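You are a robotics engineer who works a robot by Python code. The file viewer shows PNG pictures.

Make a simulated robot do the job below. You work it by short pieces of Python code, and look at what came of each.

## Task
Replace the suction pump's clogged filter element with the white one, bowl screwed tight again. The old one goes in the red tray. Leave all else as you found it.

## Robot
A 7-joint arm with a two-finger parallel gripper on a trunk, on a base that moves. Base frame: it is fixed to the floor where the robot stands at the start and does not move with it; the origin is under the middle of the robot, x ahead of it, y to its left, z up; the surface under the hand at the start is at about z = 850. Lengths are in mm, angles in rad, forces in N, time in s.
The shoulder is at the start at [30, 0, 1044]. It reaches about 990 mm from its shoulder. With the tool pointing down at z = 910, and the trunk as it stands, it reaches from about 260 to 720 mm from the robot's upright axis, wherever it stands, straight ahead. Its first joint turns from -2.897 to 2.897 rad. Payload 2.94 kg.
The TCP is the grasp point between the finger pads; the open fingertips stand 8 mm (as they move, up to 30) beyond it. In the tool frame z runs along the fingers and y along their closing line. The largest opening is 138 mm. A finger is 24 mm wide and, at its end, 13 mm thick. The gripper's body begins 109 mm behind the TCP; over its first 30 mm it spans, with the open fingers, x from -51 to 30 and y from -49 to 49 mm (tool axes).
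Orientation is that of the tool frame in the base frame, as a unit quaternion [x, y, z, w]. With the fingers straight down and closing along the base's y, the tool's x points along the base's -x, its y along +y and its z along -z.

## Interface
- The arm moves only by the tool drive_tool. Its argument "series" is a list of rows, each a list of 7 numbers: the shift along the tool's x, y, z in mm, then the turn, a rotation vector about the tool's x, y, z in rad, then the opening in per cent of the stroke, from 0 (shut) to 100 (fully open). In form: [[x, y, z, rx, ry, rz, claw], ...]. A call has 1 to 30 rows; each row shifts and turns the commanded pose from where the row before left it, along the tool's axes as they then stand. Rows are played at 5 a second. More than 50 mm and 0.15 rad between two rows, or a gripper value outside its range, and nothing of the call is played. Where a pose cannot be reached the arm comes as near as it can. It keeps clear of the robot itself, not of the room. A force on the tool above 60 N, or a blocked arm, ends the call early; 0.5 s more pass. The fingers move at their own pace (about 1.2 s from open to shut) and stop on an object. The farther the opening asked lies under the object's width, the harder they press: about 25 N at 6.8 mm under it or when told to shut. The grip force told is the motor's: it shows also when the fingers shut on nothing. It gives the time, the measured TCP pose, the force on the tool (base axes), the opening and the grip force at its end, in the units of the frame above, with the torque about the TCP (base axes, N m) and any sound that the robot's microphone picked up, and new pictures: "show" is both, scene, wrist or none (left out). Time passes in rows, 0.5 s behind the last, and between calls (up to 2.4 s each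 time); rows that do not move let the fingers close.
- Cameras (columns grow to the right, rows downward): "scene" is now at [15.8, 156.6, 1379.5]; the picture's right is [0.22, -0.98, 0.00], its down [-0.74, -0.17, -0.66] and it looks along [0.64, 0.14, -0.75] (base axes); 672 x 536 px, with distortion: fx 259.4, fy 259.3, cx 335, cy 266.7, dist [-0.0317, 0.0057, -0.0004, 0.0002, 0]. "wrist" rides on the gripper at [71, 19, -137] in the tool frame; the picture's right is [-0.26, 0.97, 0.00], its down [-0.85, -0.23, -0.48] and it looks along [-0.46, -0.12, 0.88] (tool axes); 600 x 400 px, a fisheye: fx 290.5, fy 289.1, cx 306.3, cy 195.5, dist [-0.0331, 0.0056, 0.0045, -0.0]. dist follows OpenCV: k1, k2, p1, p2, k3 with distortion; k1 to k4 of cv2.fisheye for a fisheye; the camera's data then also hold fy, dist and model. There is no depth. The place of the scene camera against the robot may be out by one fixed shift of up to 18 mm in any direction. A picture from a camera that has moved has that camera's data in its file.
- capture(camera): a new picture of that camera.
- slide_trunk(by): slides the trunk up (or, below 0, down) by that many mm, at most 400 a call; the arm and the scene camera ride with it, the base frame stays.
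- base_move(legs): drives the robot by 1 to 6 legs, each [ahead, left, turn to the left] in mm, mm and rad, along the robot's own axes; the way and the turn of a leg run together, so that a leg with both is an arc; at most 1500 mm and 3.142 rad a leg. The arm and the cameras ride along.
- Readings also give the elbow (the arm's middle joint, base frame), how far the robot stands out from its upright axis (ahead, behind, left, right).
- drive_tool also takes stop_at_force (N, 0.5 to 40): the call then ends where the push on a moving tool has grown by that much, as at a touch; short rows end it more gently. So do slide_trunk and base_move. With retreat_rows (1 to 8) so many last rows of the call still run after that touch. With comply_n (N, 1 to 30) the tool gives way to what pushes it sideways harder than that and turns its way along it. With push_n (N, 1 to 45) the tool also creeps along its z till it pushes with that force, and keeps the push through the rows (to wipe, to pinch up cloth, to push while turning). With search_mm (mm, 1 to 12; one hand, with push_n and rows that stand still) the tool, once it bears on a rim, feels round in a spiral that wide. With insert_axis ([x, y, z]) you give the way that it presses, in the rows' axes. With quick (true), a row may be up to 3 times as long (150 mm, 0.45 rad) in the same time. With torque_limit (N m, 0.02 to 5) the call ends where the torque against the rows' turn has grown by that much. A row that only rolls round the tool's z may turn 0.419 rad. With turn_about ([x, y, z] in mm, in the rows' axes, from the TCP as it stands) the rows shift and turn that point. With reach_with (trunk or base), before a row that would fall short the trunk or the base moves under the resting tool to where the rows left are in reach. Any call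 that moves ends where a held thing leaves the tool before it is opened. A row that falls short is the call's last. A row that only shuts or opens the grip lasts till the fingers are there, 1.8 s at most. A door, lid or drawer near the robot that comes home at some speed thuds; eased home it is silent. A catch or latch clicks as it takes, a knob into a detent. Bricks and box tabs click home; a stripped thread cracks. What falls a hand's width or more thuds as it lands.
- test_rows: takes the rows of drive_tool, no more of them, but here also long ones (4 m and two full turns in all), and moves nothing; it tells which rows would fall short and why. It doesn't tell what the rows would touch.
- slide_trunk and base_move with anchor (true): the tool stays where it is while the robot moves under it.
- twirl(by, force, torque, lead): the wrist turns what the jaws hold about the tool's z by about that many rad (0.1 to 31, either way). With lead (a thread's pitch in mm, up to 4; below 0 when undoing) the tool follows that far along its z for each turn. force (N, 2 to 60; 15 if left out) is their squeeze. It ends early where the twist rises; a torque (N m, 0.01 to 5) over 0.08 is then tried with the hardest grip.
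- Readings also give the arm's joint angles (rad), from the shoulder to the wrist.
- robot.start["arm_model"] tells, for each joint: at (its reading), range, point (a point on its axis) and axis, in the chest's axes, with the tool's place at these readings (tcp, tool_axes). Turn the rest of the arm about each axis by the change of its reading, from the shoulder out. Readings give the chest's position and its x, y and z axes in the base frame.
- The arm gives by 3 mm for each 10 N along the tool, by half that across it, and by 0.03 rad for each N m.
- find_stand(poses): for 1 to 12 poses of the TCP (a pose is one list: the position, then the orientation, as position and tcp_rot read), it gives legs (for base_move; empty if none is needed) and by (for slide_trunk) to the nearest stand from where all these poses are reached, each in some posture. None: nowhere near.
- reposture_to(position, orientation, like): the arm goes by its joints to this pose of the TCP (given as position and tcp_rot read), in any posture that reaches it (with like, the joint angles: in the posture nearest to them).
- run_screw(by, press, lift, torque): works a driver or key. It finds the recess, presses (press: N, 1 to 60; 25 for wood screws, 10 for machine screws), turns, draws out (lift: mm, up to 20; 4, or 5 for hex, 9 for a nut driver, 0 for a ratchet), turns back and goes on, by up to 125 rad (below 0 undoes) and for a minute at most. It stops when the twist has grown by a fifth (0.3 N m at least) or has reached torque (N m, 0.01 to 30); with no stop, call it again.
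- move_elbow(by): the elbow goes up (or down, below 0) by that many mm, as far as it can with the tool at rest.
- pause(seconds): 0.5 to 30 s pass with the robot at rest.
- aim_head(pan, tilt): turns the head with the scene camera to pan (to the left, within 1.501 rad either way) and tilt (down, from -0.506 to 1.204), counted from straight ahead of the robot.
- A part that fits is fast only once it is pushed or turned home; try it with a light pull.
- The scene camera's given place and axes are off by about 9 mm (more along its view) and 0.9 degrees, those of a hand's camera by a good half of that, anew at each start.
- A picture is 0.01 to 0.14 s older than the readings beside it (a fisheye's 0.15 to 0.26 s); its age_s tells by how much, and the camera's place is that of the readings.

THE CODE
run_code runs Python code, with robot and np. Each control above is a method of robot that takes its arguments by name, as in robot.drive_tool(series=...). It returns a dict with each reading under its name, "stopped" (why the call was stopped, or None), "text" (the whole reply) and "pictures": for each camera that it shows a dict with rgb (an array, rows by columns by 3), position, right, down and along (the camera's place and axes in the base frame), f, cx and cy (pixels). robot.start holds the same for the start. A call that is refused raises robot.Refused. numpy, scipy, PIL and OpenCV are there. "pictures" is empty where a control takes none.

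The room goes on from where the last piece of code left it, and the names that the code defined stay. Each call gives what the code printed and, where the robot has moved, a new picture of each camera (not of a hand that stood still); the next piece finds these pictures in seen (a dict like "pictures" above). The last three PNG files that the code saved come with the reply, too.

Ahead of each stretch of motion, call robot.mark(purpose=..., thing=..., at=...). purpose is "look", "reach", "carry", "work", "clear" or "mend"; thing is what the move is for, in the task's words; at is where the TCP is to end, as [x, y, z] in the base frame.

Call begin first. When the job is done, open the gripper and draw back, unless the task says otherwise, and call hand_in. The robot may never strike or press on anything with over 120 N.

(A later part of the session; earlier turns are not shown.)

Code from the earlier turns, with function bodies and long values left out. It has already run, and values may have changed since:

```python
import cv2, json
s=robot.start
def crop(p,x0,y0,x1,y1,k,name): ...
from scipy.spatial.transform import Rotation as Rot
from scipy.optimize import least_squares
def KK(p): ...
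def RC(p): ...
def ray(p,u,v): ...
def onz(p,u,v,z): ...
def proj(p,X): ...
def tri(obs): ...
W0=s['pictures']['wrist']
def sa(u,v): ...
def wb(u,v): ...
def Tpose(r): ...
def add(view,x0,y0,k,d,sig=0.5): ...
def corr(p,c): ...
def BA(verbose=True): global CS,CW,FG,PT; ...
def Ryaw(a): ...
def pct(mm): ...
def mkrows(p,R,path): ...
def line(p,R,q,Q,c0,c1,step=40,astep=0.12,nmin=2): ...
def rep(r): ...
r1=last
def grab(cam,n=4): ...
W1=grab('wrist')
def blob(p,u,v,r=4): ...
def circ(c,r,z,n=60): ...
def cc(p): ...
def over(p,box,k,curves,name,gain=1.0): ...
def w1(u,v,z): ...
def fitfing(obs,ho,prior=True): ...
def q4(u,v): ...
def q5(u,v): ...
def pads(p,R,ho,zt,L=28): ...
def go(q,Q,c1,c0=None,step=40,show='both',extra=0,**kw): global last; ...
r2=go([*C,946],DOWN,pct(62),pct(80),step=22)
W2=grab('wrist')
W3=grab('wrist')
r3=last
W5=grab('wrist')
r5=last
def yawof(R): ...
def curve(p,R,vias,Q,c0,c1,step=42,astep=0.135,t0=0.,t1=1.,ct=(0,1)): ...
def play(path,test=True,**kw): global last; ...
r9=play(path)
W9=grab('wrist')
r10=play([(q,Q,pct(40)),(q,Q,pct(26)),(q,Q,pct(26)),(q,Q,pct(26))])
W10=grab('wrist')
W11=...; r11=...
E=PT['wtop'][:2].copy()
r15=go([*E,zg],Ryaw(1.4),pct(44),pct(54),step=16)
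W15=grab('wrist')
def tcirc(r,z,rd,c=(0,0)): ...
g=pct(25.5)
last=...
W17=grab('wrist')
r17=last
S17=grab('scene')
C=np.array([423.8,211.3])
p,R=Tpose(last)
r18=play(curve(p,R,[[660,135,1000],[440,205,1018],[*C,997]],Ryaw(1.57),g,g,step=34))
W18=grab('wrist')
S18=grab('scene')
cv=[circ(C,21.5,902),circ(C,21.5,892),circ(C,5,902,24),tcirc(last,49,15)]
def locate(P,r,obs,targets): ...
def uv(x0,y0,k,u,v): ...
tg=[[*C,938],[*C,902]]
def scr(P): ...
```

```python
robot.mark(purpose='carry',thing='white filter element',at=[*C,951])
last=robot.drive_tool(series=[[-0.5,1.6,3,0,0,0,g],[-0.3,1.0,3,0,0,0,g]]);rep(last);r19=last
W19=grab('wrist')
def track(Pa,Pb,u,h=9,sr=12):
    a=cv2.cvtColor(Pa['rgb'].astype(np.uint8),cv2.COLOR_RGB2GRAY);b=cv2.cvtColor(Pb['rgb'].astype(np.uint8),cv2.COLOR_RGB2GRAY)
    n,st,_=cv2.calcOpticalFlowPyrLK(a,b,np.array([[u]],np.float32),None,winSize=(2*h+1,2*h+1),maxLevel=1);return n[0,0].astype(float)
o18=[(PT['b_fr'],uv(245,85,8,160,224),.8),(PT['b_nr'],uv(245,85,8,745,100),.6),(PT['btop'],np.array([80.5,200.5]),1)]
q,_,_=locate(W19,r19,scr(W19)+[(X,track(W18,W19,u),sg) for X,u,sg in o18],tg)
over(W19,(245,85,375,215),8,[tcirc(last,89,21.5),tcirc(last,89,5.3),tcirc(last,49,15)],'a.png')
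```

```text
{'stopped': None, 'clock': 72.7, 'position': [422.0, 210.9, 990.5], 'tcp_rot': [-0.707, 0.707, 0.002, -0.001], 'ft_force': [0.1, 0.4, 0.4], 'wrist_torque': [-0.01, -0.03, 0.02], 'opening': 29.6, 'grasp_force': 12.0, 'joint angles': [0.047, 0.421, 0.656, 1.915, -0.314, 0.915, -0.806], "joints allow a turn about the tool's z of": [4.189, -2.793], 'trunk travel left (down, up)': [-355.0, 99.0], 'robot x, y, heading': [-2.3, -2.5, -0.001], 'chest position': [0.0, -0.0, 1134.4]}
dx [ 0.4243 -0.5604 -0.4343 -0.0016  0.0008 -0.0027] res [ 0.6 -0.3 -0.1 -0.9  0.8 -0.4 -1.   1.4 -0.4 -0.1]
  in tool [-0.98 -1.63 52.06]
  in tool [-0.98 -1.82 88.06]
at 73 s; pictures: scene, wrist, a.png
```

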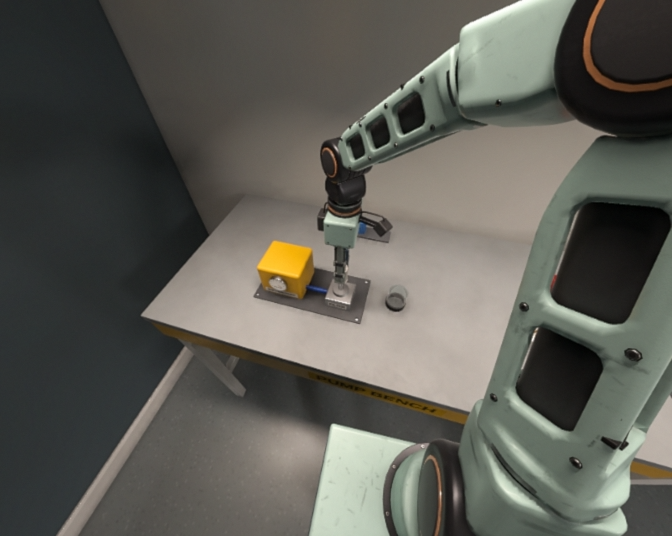

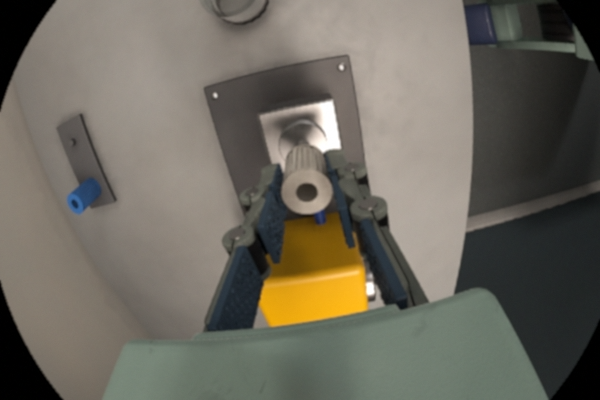

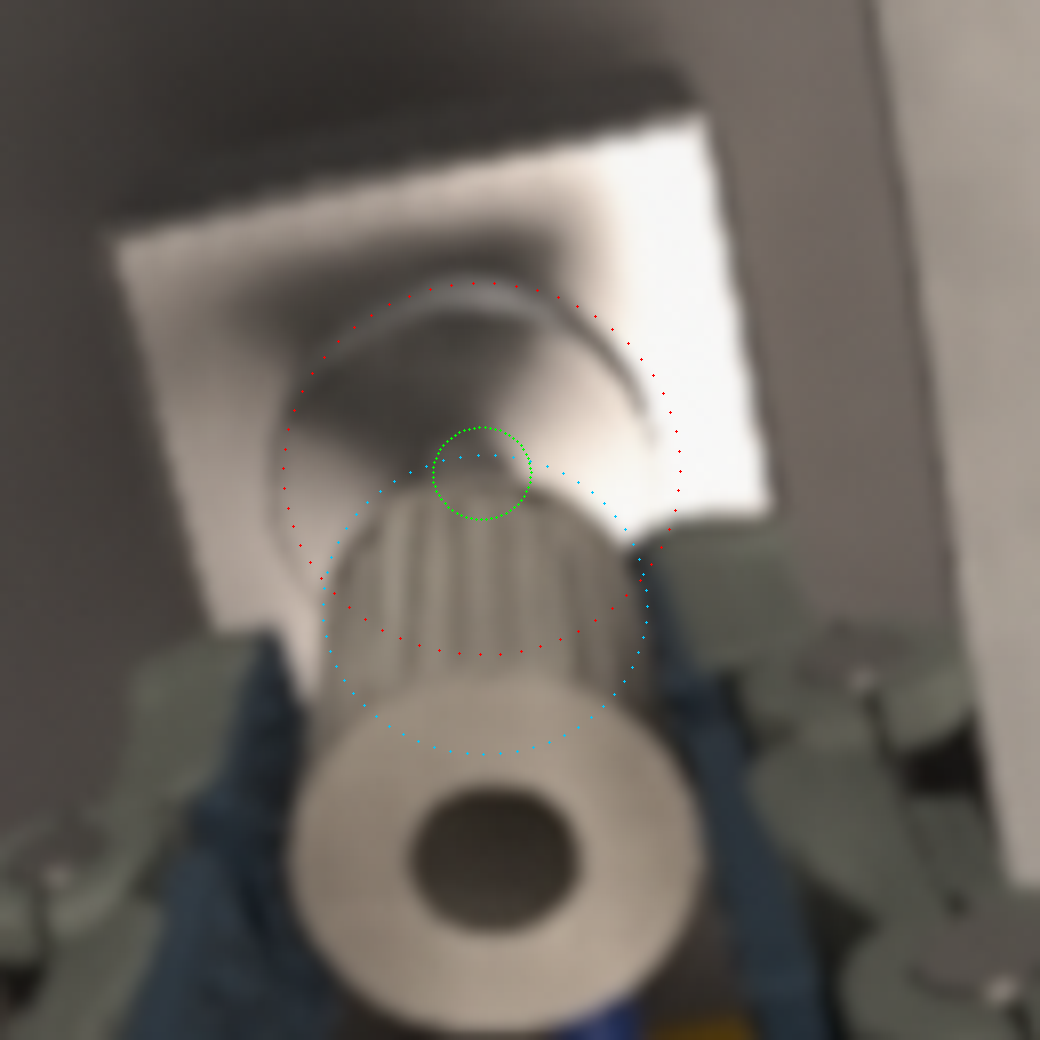

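```python
last=robot.pause(seconds=0.5);rep(last);r20=last
W20=grab('wrist')
q,_,_=locate(W20,r20,scr(W20)+[(X,track(W18,W20,u),sg) for X,u,sg in o18],tg)
print([o[1] for o in scr(W18)],[o[1] for o in scr(W19)],[o[1] for o in scr(W20)])
for P,r in[(W10,r10),(W11,r11),(W15,r15),(W17,r17),(W18,r18),(W19,r19),(W20,r20)]:
    p,R=Tpose(r);print((R.T@(P['position']-p)).round(2),(R.T@P['along']).round(4),(R.T@P['right']).round(4))
```

```text
{'stopped': None, 'clock': 73.2, 'position': [421.8, 210.8, 991.0], 'tcp_rot': [-0.707, 0.707, 0.002, -0.001], 'ft_force': [0.0, 0.4, -1.1], 'mean force': [0.22, -0.05, 0.05], 'wrist_torque': [-0.03, -0.02, 0.0], 'opening': 29.6, 'grasp_force': 12.4, 'joint angles': [0.047, 0.419, 0.658, 1.915, -0.314, 0.916, -0.808], 'trunk travel left (down, up)': [-355.0, 99.0], 'robot x, y, heading': [-2.3, -2.5, -0.001], 'chest position': [0.1, -0.0, 1134.4]}
dx [ 0.6781 -0.6306 -0.8117 -0.0011  0.0013 -0.0029] res [ 0.8 -0.3 -0.4 -0.8  1.  -0.5 -1.2  1.4 -0.4 -0.2]
  in tool [-1.12 -1.61 52.18]
  in tool [-1.11 -1.81 88.18]
[array([221.47,  93.09]), array([345.1 ,  66.28])] [array([214.93,  94.83]), array([341.  ,  66.89])] [array([214.79,  94.85]), array([341.06,  66.84])]
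[  72.08   18.6  -137.64] [-0.459  -0.1224  0.8799] [-0.26    0.9656 -0.0013]
[  72.48   18.21 -137.26] [-0.4606 -0.1245  0.8789] [-0.2611  0.9653  0.0001]
[  71.09   17.48 -137.  ] [-0.4601 -0.1215  0.8795] [-0.2617  0.9651 -0.0035]
[  72.44   18.95 -138.44] [-0.4589 -0.1236  0.8798] [-0.2608  0.9653 -0.0005]
[  71.1    18.79 -138.42] [-0.4579 -0.1234  0.8804] [-0.2614  0.9652 -0.0005]
[  70.2    18.89 -139.72] [-0.458  -0.1239  0.8802] [-0.2609  0.9654  0.0001]
[  70.1    18.89 -139.72] [-0.4581 -0.1239  0.8802] [-0.261   0.9654  0.0001]
at 73 s; pictures: scene, wrist
```

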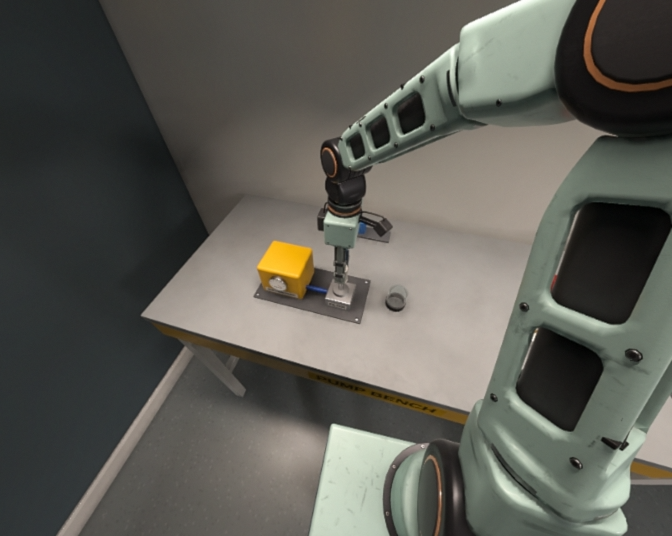

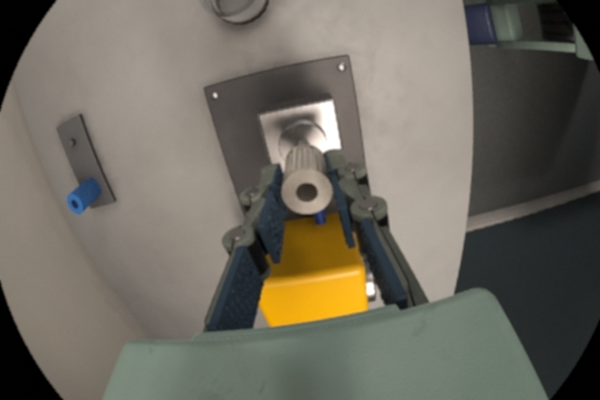

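```python
Ms=[Tpose(r)[1].T@RC(P) for P,r in[(W10,r10),(W11,r11),(W15,r15),(W17,r17),(W18,r18),(W19,r19),(W0,s),(W1,r1),(W2,r2),(W5,r5),(W9,r9)]]
M0=Rot.from_matrix(Ms).mean().as_matrix();t0=np.array([71.2,18.8,-137.4])
def fix(P,r):
    p,R=Tpose(r);q=dict(P);q['position']=p+R@t0;q['right'],q['down'],q['along']=(R@M0).T;return q
print('ref');locate(fix(W10,r10),r10,scr(W10)+[(PT['b_fr'],uv(225,100,6,170,160),.8),(PT['b_nr'],uv(225,100,6,700,50),.6)],tg)
print('18');locate(fix(W18,r18),r18,scr(W18)+o18,tg)
print('20');locate(fix(W20,r20),r20,scr(W20)+[(X,track(W18,W20,u),sg) for X,u,sg in o18],tg)
def intool(u,z):
    r={'position':[0,0,0],'tcp_rot':[0,0,0,1]};return onz(cc(fix(W20,r)),*u,z).round(2)
print('old hole',intool(uv(225,100,6,491,559),4),'post top in W10',intool(uv(225,100,6,491,519),12.3),'white hole',intool(uv(245,85,8,495,860),4))
```

```text
ref
dx [ 1.327  -1.2044 -0.1207 -0.0035  0.      0.0003] res [ 0.  -0.3 -0.2 -1.1  0.5 -0.1 -0.6  1.3]
  in tool [-0.56  0.25 12.28]
  in tool [-0.43  0.3  48.28]
18
dx [ 2.552  -0.1795  0.8385 -0.003  -0.0053 -0.0033] res [-0.3 -0.3  0.5 -1.1  0.3 -0.1 -0.8  1.7 -1.1  0.1]
  in tool [-0.87  3.02 59.53]
  in tool [-0.92  3.05 95.53]
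20
dx [ 0.5743  0.3205  0.138  -0.0014 -0.0009 -0.0028] res [ 0.3 -0.2  0.2 -1.   0.7 -0.3 -0.9  1.6 -0.7  0.1]
  in tool [-0.18 -1.61 53.13]
  in tool [-0.18 -1.73 89.13]
old hole [-1.08 -0.19  4.  ] post top in W10 [-0.84 -0.01 12.3 ] white hole [-0.63 -0.06  4.  ]
at 73 s; pictures: none, as the robot has not moved
```

```python
robot.mark(purpose='carry',thing='white filter element',at=[*C,951])
last=robot.drive_tool(series=[[0.1,-1.5,0.5,0,0,0,g],[0,0,1.5,0,0,0,g]]+[[0,0,2,0,0,0,g]]*5+[[0,0,4,0,0,0,g]]*5+[[0,0,2,0,0,0,g]]*7,stop_at_force=4);rep(last);r21=last
W21=grab('wrist');S21=grab('scene')
locate(fix(W21,r21),r21,scr(W21),tg)
crop(W21,245,85,375,215,8,'a.png');crop(S21,318,258,362,312,16,'b.png')
```

```text
{'stopped': "stopped in row 19: the force on the tool changed by as much as was asked; the commanded pose now lies on the row's line, as far along as the tool got", 'clock': 77.5, 'position': [422.7, 210.9, 950.2], 'tcp_rot': [-0.707, 0.707, 0.002, 0.0], 'ft_force': [0.7, -0.1, 0.7], 'wrist_torque': [0.04, -0.02, 0.0], 'opening': 29.6, 'grasp_force': 11.6, 'joint angles': [0.007, 0.492, 0.613, 1.948, -0.375, 0.819, -0.759], "joints allow a turn about the tool's z of": [4.887, -2.793], 'trunk travel left (down, up)': [-355.0, 99.0], 'robot x, y, heading': [-2.3, -2.5, -0.001], 'chest position': [0.1, -0.0, 1134.4], 'stopped in row 19': "the force on the tool changed by as much as was asked; the commanded pose now lies on the row's line, as far along as the tool got"}
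dx [ 0.4366 -0.1805 -0.2551  0.0002 -0.0003  0.0007] res [ 0.2 -0.  -0.3 -0. ]
  in tool [-0.54 -0.69 11.94]
  in tool [-0.44 -0.78 47.94]
at 78 s; pictures: scene, wrist, a.png, b.png
```

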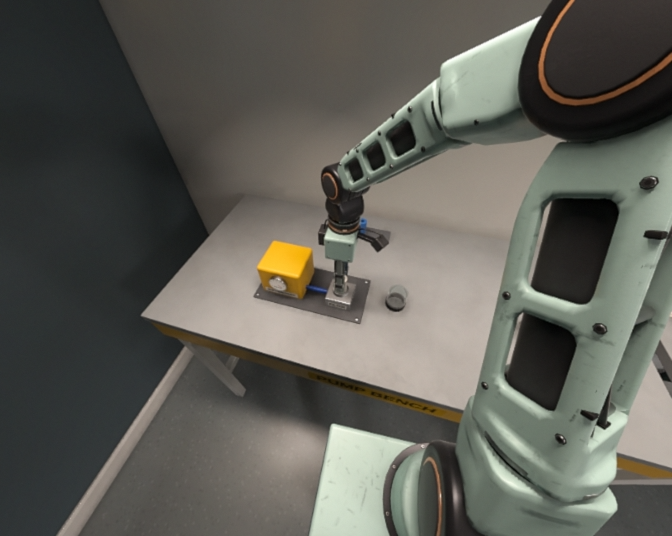

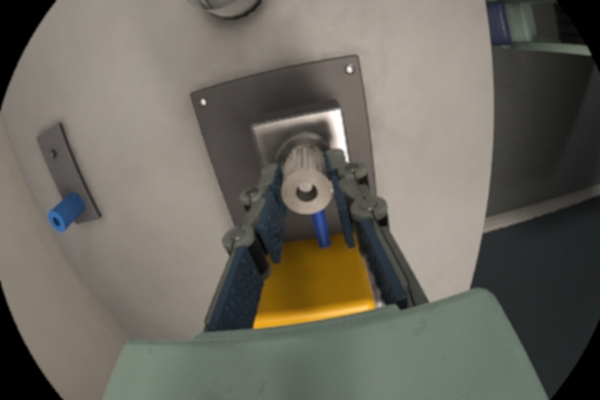

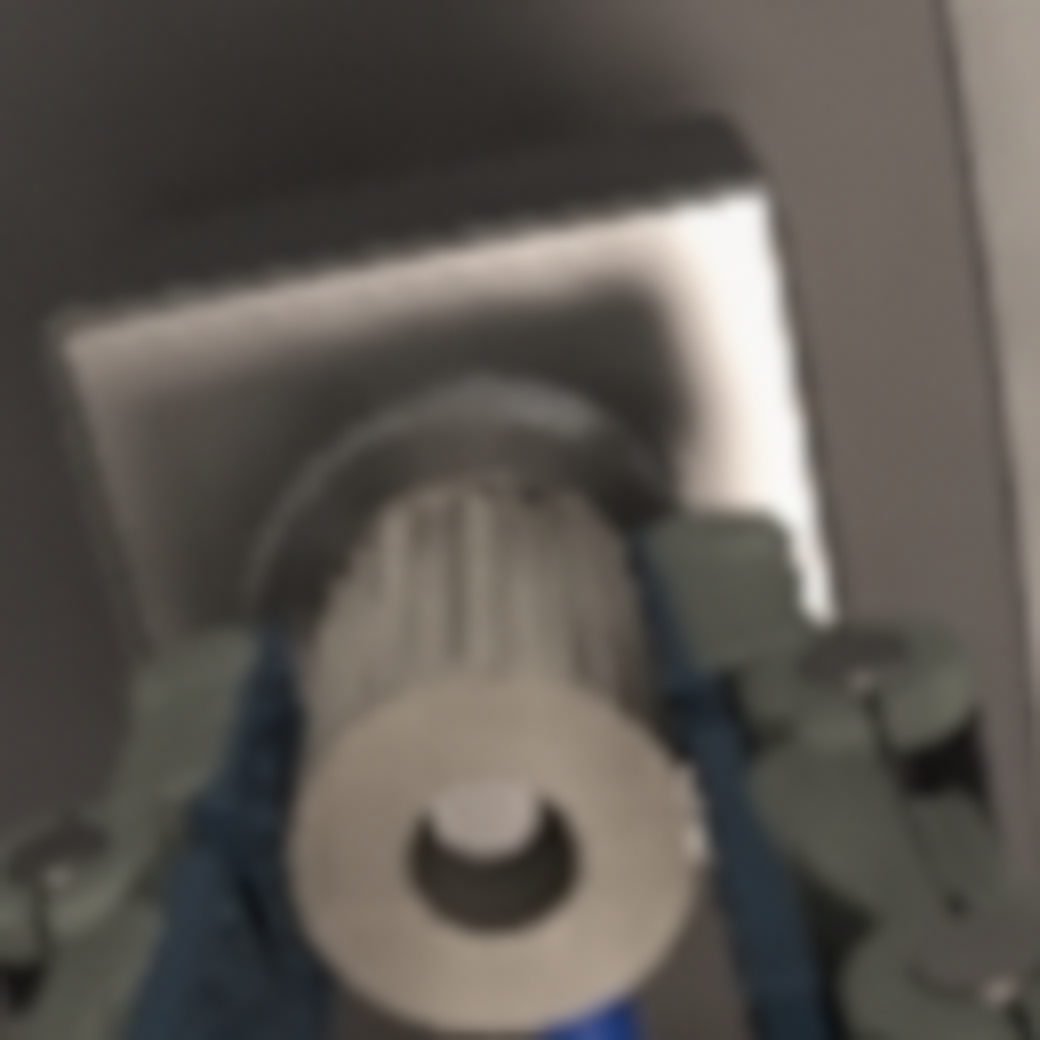

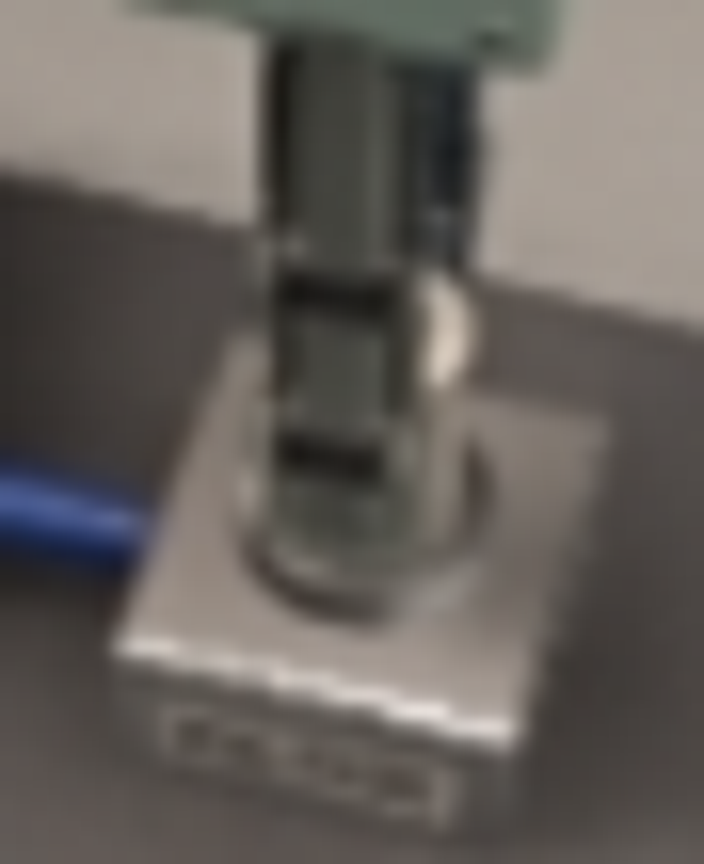

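```python
robot.mark(purpose='work',thing='white filter element',at=[*C,950])
last=robot.drive_tool(series=[[0,0,0,0,0,0,g]]*4,push_n=9);print(last['text']);r22=last
W22=grab('wrist');locate(fix(W22,r22),r22,scr(W22),tg)
crop(W22,245,85,375,215,8,'a.png');crop(W10,245,85,375,215,8,'b.png')
```

```text
clock: 78.5
position: [422.8, 211.9, 949.9]
tcp_rot: [-0.707, 0.707, 0.001, 0.0]
ft_force: [0.0, -0.4, 8.4]
mean force: [1.25, 0.11, 6.57]
wrist_torque: [-0.01, -0.02, -0.05]
opening: 29.6
grasp_force: 12.2
joint angles: [0.005, 0.492, 0.611, 1.951, -0.379, 0.813, -0.754]
elbow: [224.2, 20.4, 1438.3]
joints allow a turn about the tool's z of: [4.887, -2.793]
trunk travel left (down, up): [-355.0, 99.0]
robot x, y, heading: [-2.3, -2.5, -0.001]
stands out: [476.0, 283.0, 283.0, 283.0]
chest position: [-0.3, -0.3, 1134.5]
chest axes: [[1.0, 0.0, 0.0005], [0.0, 1.0, 0.0003], [-0.0005, -0.0003, 1.0]]
head pan, tilt: [0.222, 0.853]
dx [ 0.4095 -0.888  -0.3457 -0.0004 -0.0001 -0.0005] res [ 0.2 -0.2 -0.3  0.1]
  in tool [-0.28 -0.61 11.55]
  in tool [-0.24 -0.65 47.55]
at 78 s; pictures: scene, wrist, a.png, b.png
```

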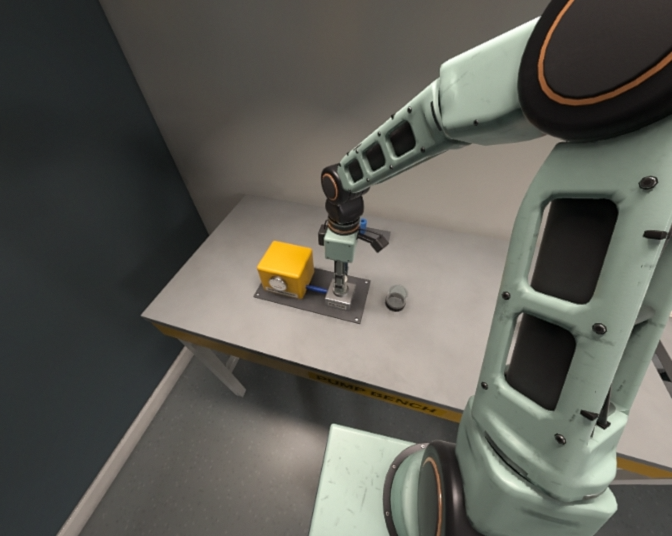

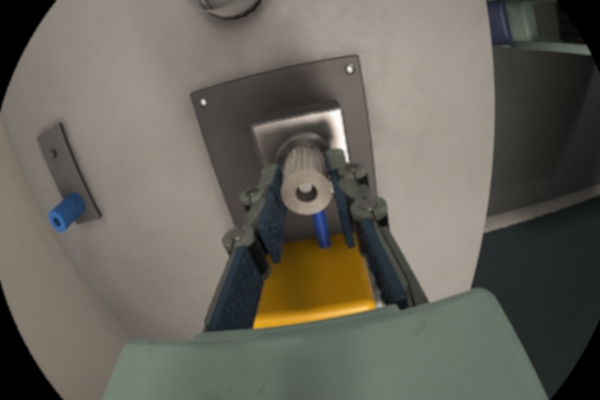

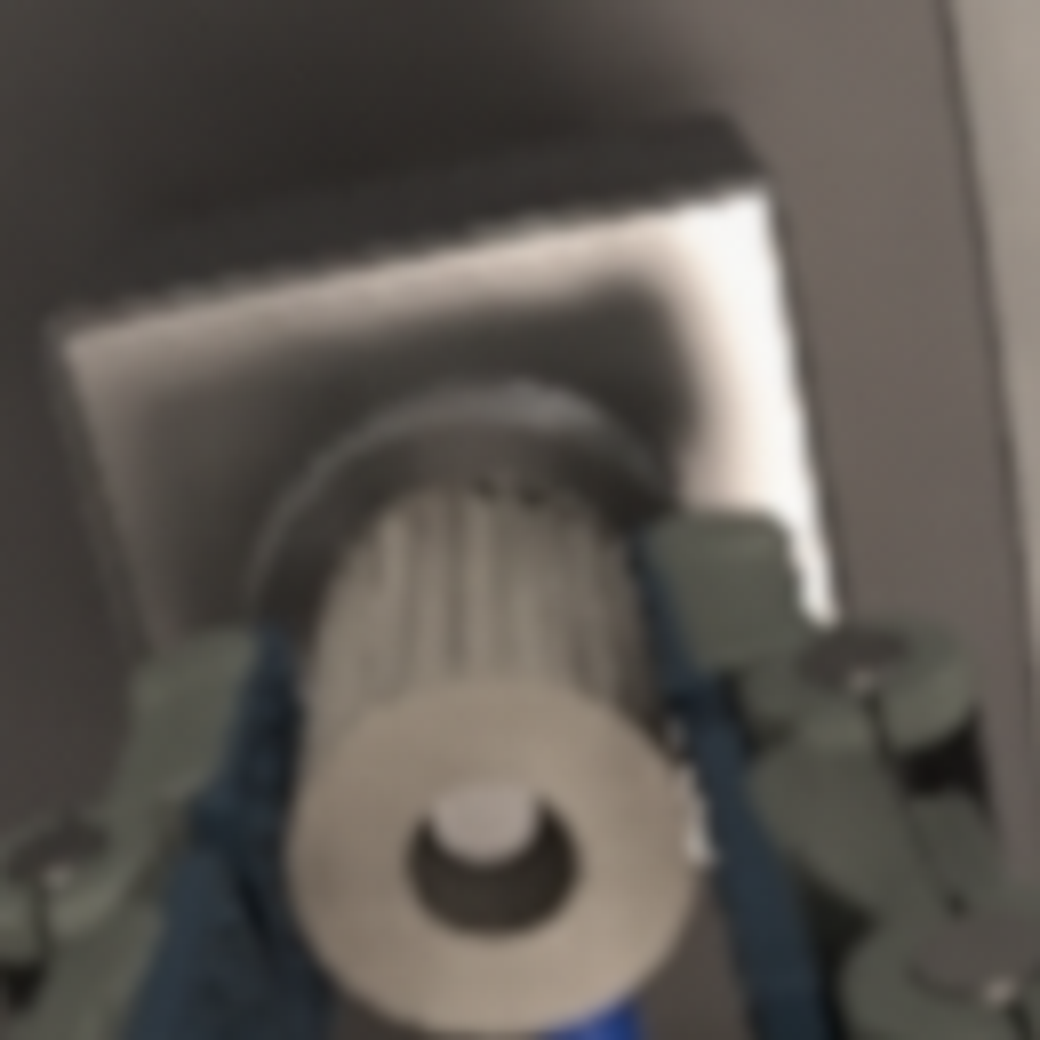

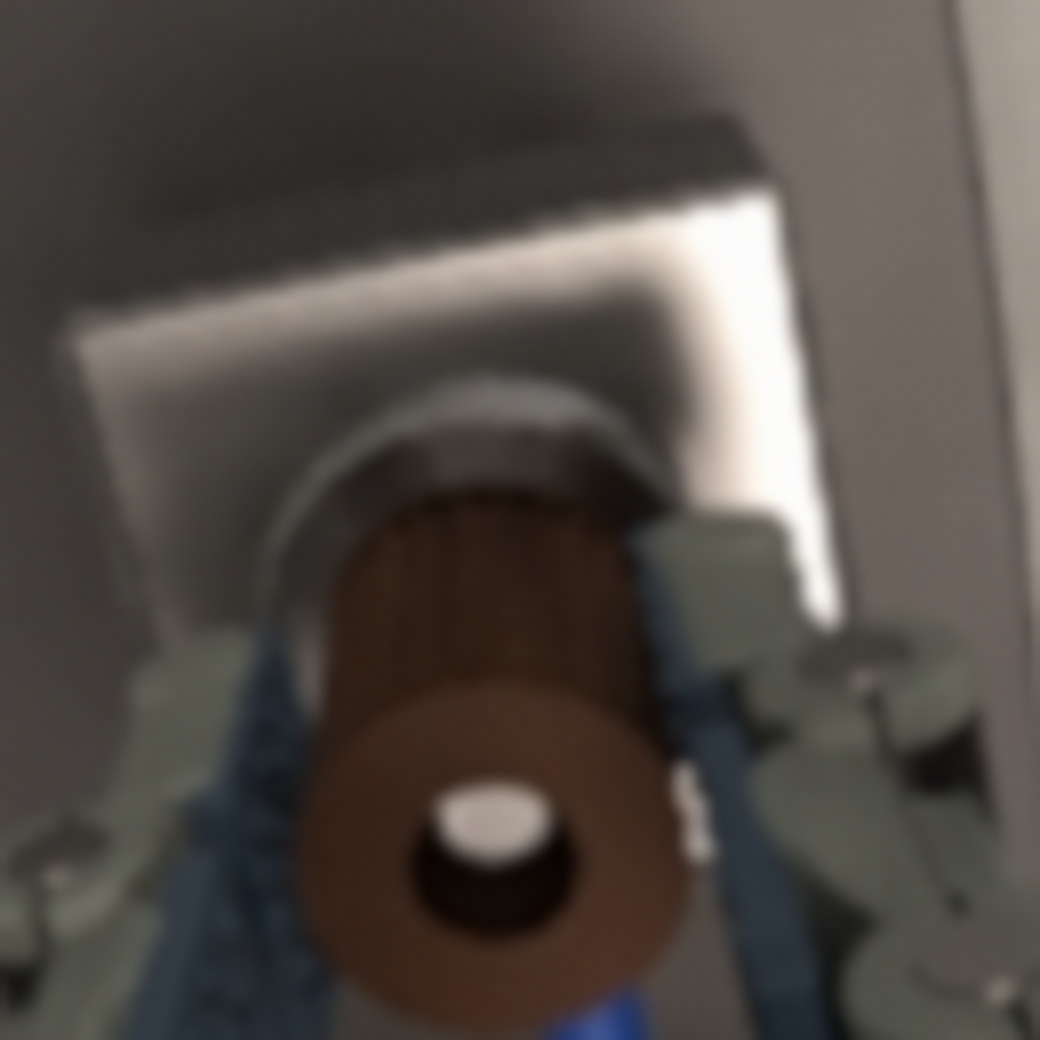

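```python
robot.mark(purpose='clear',thing='white filter element',at=[*C,951])
last=robot.drive_tool(series=[[0,0,-2.2,0,0,0,g],[0,0,0,0,0,0,pct(50)]]);rep(last)
robot.mark(purpose='reach',thing='filter bowl',at=[444.3,60.6,901.5])
p,R=Tpose(last);B=np.array([444.3,60.6])
path=curve(p,R,[[*p[:2],975],[*p[:2],1008],[*B,1000],[*B,945],[*B,901.5]],Ryaw(2.4),pct(50),pct(76),step=27,t0=.12,t1=.8,ct=(.1,.6))
for q in path: print(q[0].round(1),round(q[2]*1.38))
r23=play(path)
W23=fix(grab('wrist'),last);S23=grab('scene')
over(W23,(225,100,395,270),5,[tcirc(last,54,26),tcirc(last,42,26),tcirc(last,-6,23)],'a.png')
over(fix(W3,r3),(225,100,395,270),5,[tcirc(r3,54,26),tcirc(r3,42,26),tcirc(r3,-6,23)],'b.png');crop(S23,310,240,440,340,8,'c.png')
```

```text
{'stopped': None, 'clock': 79.3, 'position': [421.8, 212.2, 948.3], 'tcp_rot': [-0.707, 0.707, 0.001, 0.0], 'ft_force': [-0.2, 0.4, -0.4], 'wrist_torque': [-0.01, 0.0, 0.01], 'opening': 50.0, 'grasp_force': 0.1, 'joint angles': [0.005, 0.49, 0.609, 1.957, -0.379, 0.808, -0.754], "joints allow a turn about the tool's z of": [4.887, -2.793], 'trunk travel left (down, up)': [-355.0, 99.0], 'robot x, y, heading': [-2.3, -2.5, -0.001], 'chest position': [0.1, -0.0, 1134.4]}
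[421.8 212.2 951.7] 50
[421.8 212.2 961.8] 50
[421.8 212.2 978.7] 50
[422.7 205.9 999.3] 55
[ 426.4  181.4 1004.2] 59
[ 430.1  156.4 1004.7] 64
[ 433.8  131.3 1003.7] 68
[ 437.5  106.4 1001.1] 73
[441.1  82.1 995.1] 76
[444.   62.4 980.4] 76
[444.3  60.6 955.4] 76
[444.3  60.6 931.9] 76
[444.3  60.6 915. ] 76
[444.3  60.6 904.9] 76
[444.3  60.6 901.5] 76
{'stopped': None, 'clock': 82.8, 'position': [444.3, 60.2, 900.9], 'tcp_rot': [0.932, -0.362, -0.003, 0.0], 'ft_force': [0.5, -0.3, -0.3], 'wrist_torque': [-0.03, 0.0, 0.01], 'opening': 76.0, 'grasp_force': 0.0, 'joint angles': [0.403, 0.559, 0.653, 2.068, -0.525, 0.688, -1.805], "joints allow a turn about the tool's z of": [6.283, -1.745], 'trunk travel left (down, up)': [-355.0, 99.0], 'robot x, y, heading': [-2.3, -2.5, -0.001], 'chest position': [0.1, -0.0, 1134.4]}
at 83 s; pictures: scene, wrist, a.png, b.png, c.png
```

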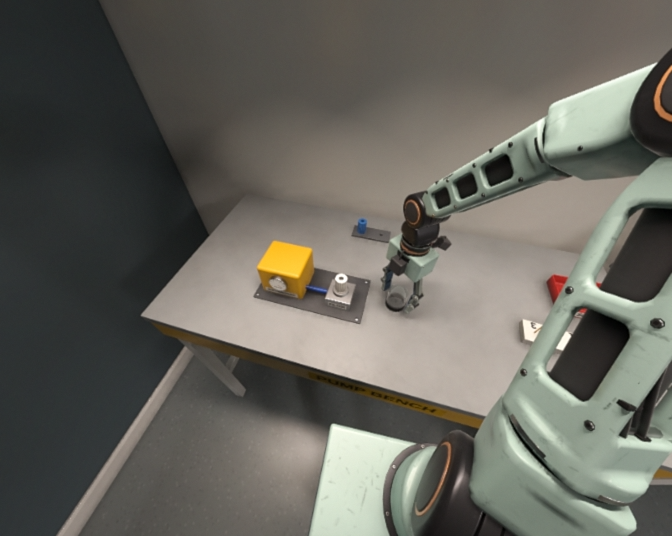

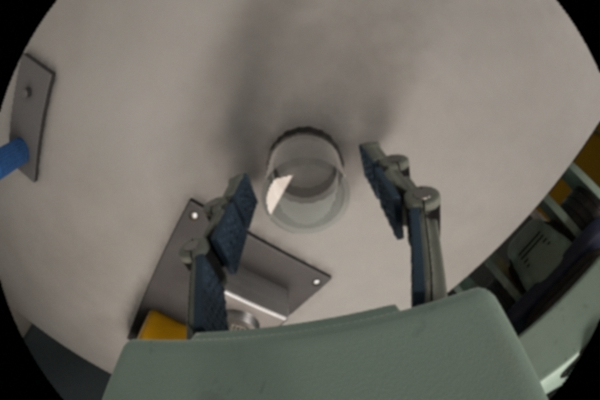

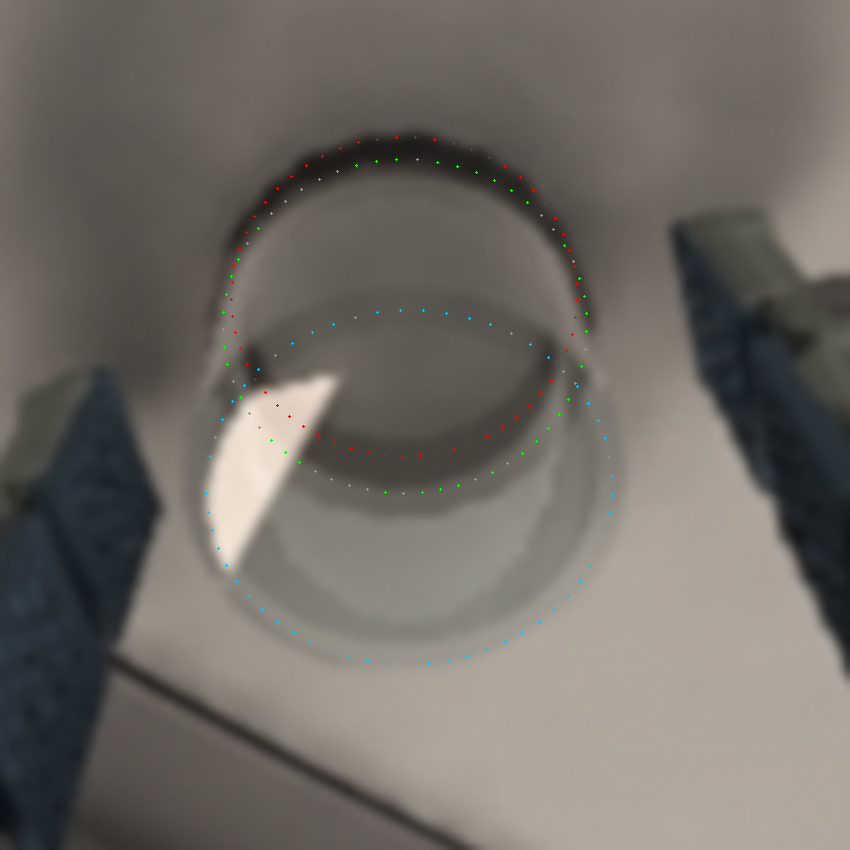

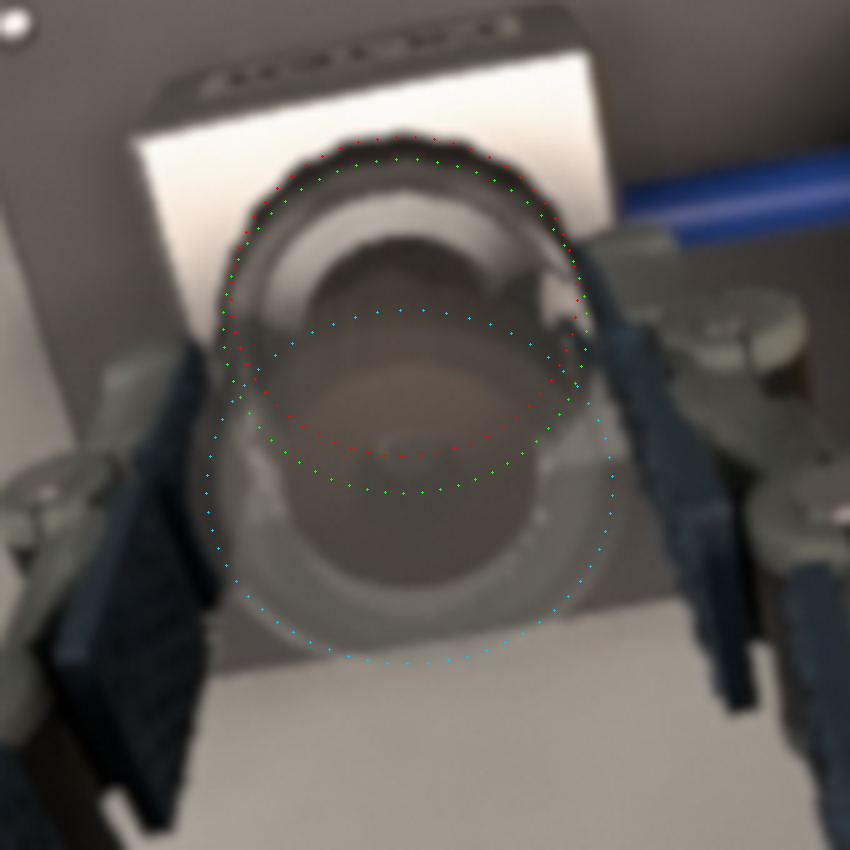

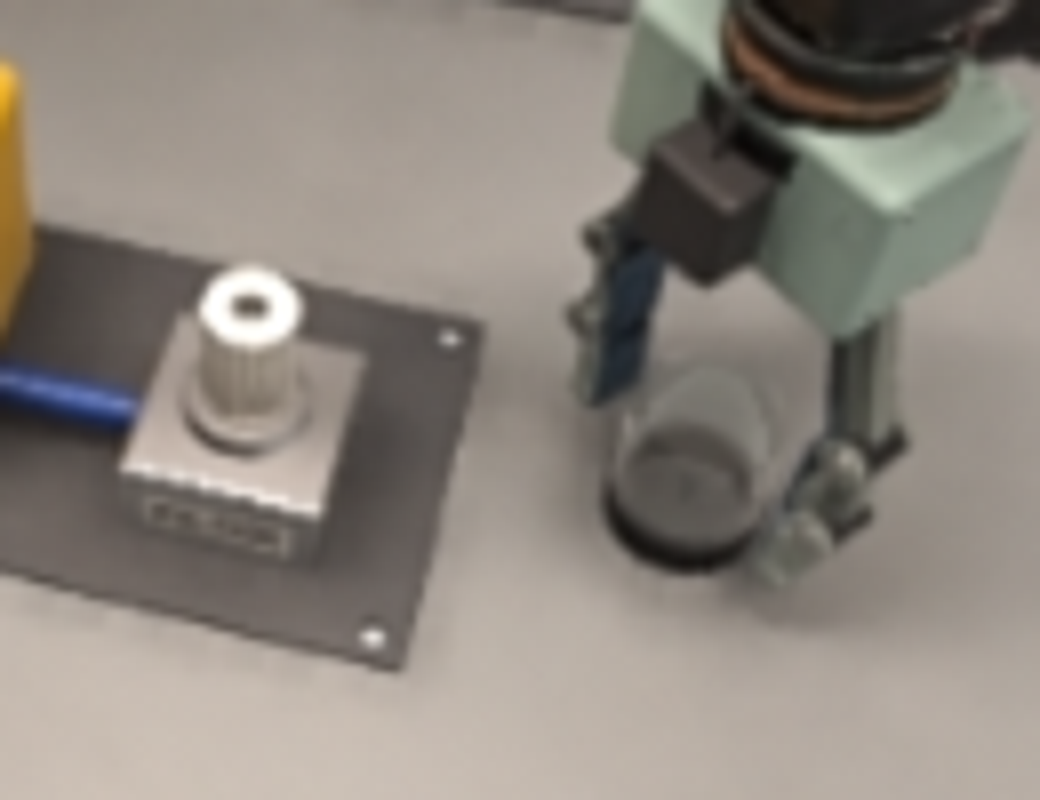

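```python
gb=pct(30)
last=robot.drive_tool(series=[[0,-0.3,0,0,0,0,gb],[0,0,0,0,0,0,gb],[0,0,0,0,0,0,gb]]);rep(last);r24=last
assert 49<last['opening']<53
robot.mark(purpose='carry',thing='filter bowl',at=[*C,1010])
p,R=Tpose(last)
path=curve(p,R,[[*p[:2],940],[*p[:2],1022],[427,190,1026],[*C,1010]],Ryaw(3.5),gb,gb,step=24,t0=.08,t1=.95)
for q in path: print(q[0].round(1))
r25=play(path)
W25=fix(grab('wrist'),last);S25=grab('scene')
z=last['position'][2]
over(W25,(225,80,395,250),6,[tcirc(last,z-946.7,15),tcirc(last,z-902,21.5),tcirc(last,54,26)],'a.png');crop(S25,305,225,380,315,10,'b.png')
```

```text
{'stopped': None, 'clock': 83.9, 'position': [444.2, 60.4, 901.1], 'tcp_rot': [0.932, -0.362, -0.003, 0.0], 'ft_force': [-0.1, -0.6, 1.0], 'mean force': [-0.14, 0.42, 0.05], 'wrist_torque': [0.01, 0.0, 0.03], 'opening': 50.7, 'grasp_force': 24.7, 'joint angles': [0.403, 0.559, 0.654, 2.068, -0.525, 0.689, -1.805], "joints allow a turn about the tool's z of": [6.109, -1.745], 'trunk travel left (down, up)': [-355.0, 99.0], 'robot x, y, heading': [-2.3, -2.5, -0.001], 'chest position': [0.1, -0.0, 1134.4]}
[444.2  60.4 904.1]
[444.2  60.4 913.3]
[444.2  60.4 928.5]
[444.2  60.4 949.7]
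[444.2  60.4 972.5]
[443.9  62.7 995.1]
[ 442.    76.9 1012.4]
[ 439.2   97.8 1020.8]
[ 436.3  120.3 1023.8]
[ 433.2  142.9 1024.2]
[ 430.2  165.6 1023.2]
[ 427.4  186.3 1020.1]
[ 425.3  200.7 1015.8]
[ 424.2  208.8 1011.7]
[ 423.8  211.3 1010. ]
{'stopped': None, 'clock': 87.2, 'position': [422.2, 212.3, 1008.8], 'tcp_rot': [0.984, 0.179, 0.0, -0.001], 'ft_force': [-0.2, -0.1, -0.9], 'wrist_torque': [0.02, 0.0, 0.05], 'opening': 50.7, 'grasp_force': 25.0, 'joint angles': [0.332, 0.538, 1.058, 1.895, -0.546, 1.031, -2.543], "joints allow a turn about the tool's z of": [6.109, -0.873], 'trunk travel left (down, up)': [-355.0, 99.0], 'robot x, y, heading': [-2.3, -2.5, -0.001], 'chest position': [0.1, 0.1, 1134.5]}
at 87 s; pictures: scene, wrist, a.png, b.png
```

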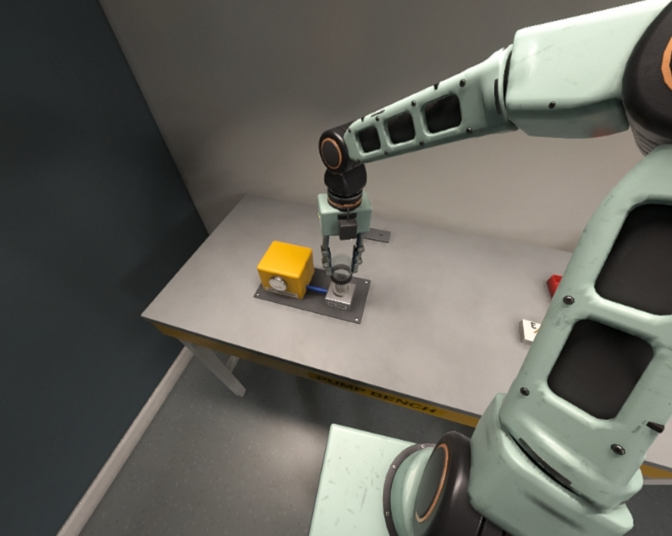

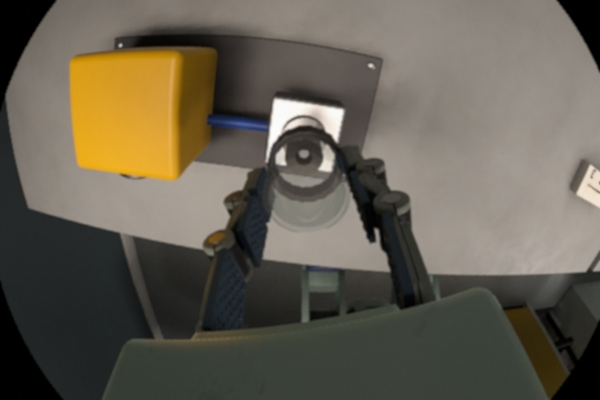

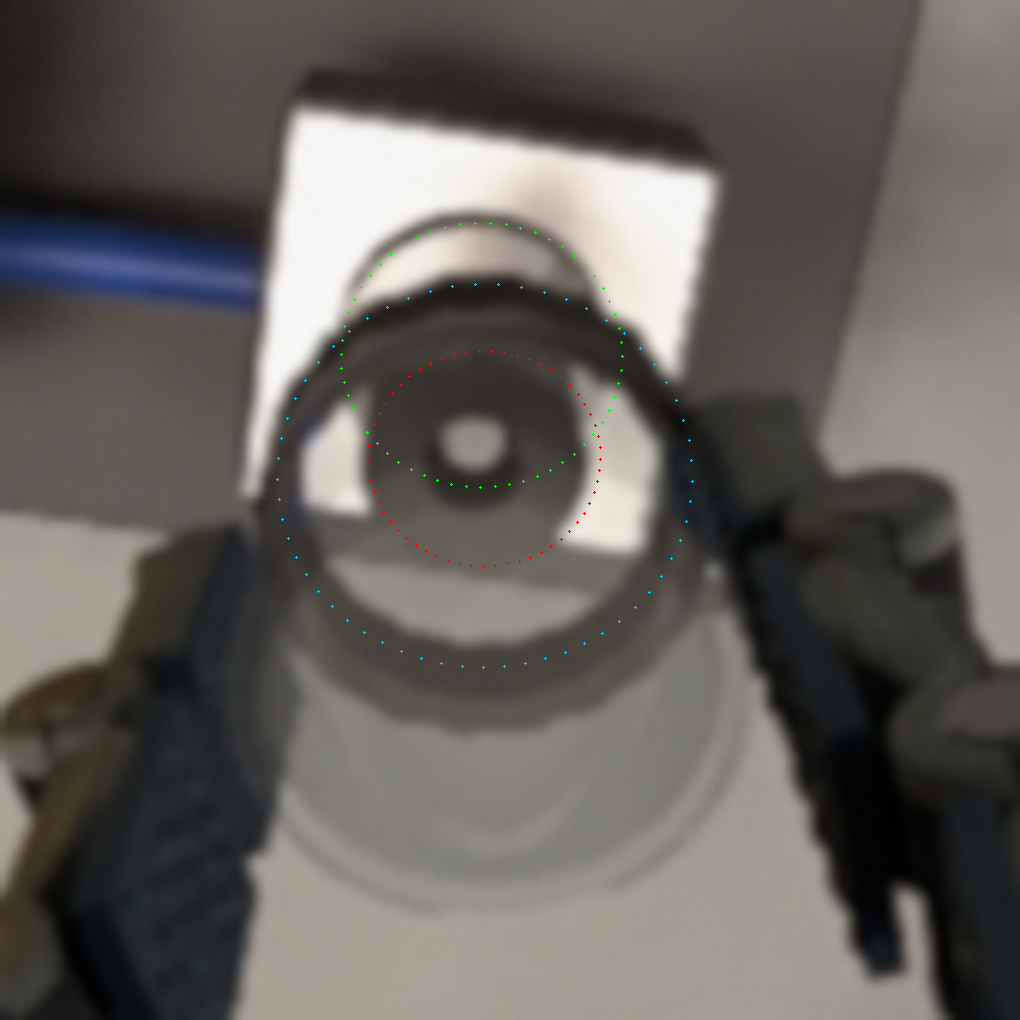

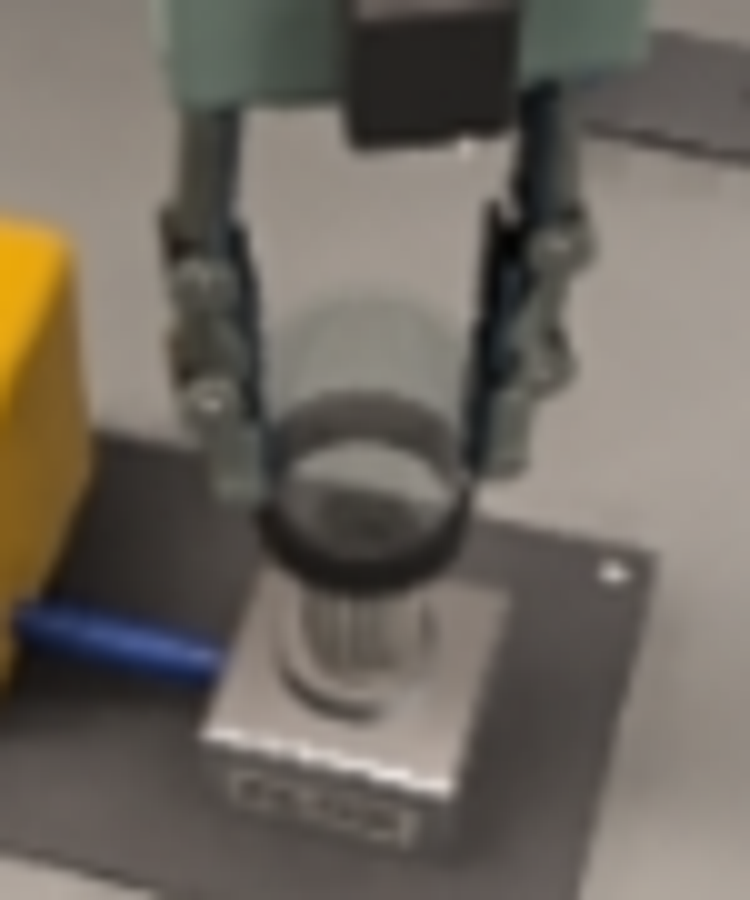

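```python
o25=[(PT['s_fr'],np.array(blob(W25,371,66)),.7),(PT['b_fr'],uv(225,80,6,720,176),.6),(PT['b_nl'],uv(225,80,6,244,500),.8),(PT['b_nr'],uv(225,80,6,641,553),.8),([*C,938],uv(225,80,6,473,439),.5)]
_,p2,R2=locate(W25,last,o25,tg)
d=R2.T@(np.array([*C,960.5])-p2);print(d)
robot.mark(purpose='carry',thing='filter bowl',at=[*C,953])
rows=[[d[0]/3,d[1]/3,d[2]/10,0,0,0,gb]]*3+[[0,0,d[2]/10,0,0,0,gb]]*7
last=robot.drive_tool(series=[list(map(float,r)) for r in rows],stop_at_force=4);rep(last);r26=last
W26=fix(grab('wrist'),last);z=last['position'][2]
over(W26,(225,80,395,250),6,[tcirc(last,z-946.7,15),tcirc(last,z-938,4.5),tcirc(last,54,26)],'a.png')
```

```text
dx [ 1.5833 -2.2307 -0.3093 -0.0027 -0.0012 -0.0024] res [ 0.1  0.1  0.2  0.4 -0.1 -0.5 -0.2  0.   0.3 -0.4]
  in tool [ 0.41 -1.22 70.49]
  in tool [  0.39  -1.25 106.49]
[ 0.4222 -1.1941 47.9897]
{'stopped': None, 'clock': 89.6, 'position': [423.8, 212.8, 963.6], 'tcp_rot': [0.984, 0.179, 0.0, -0.001], 'ft_force': [0.6, 0.4, -0.3], 'wrist_torque': [0.02, -0.02, 0.0], 'opening': 50.7, 'grasp_force': 25.0, 'joint angles': [0.272, 0.607, 0.981, 1.939, -0.628, 0.937, -2.482], "joints allow a turn about the tool's z of": [6.283, -0.873], 'trunk travel left (down, up)': [-355.0, 99.0], 'robot x, y, heading': [-2.3, -2.5, -0.001], 'chest position': [0.1, -0.0, 1134.5]}
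at 90 s; pictures: scene, wrist, a.png
```

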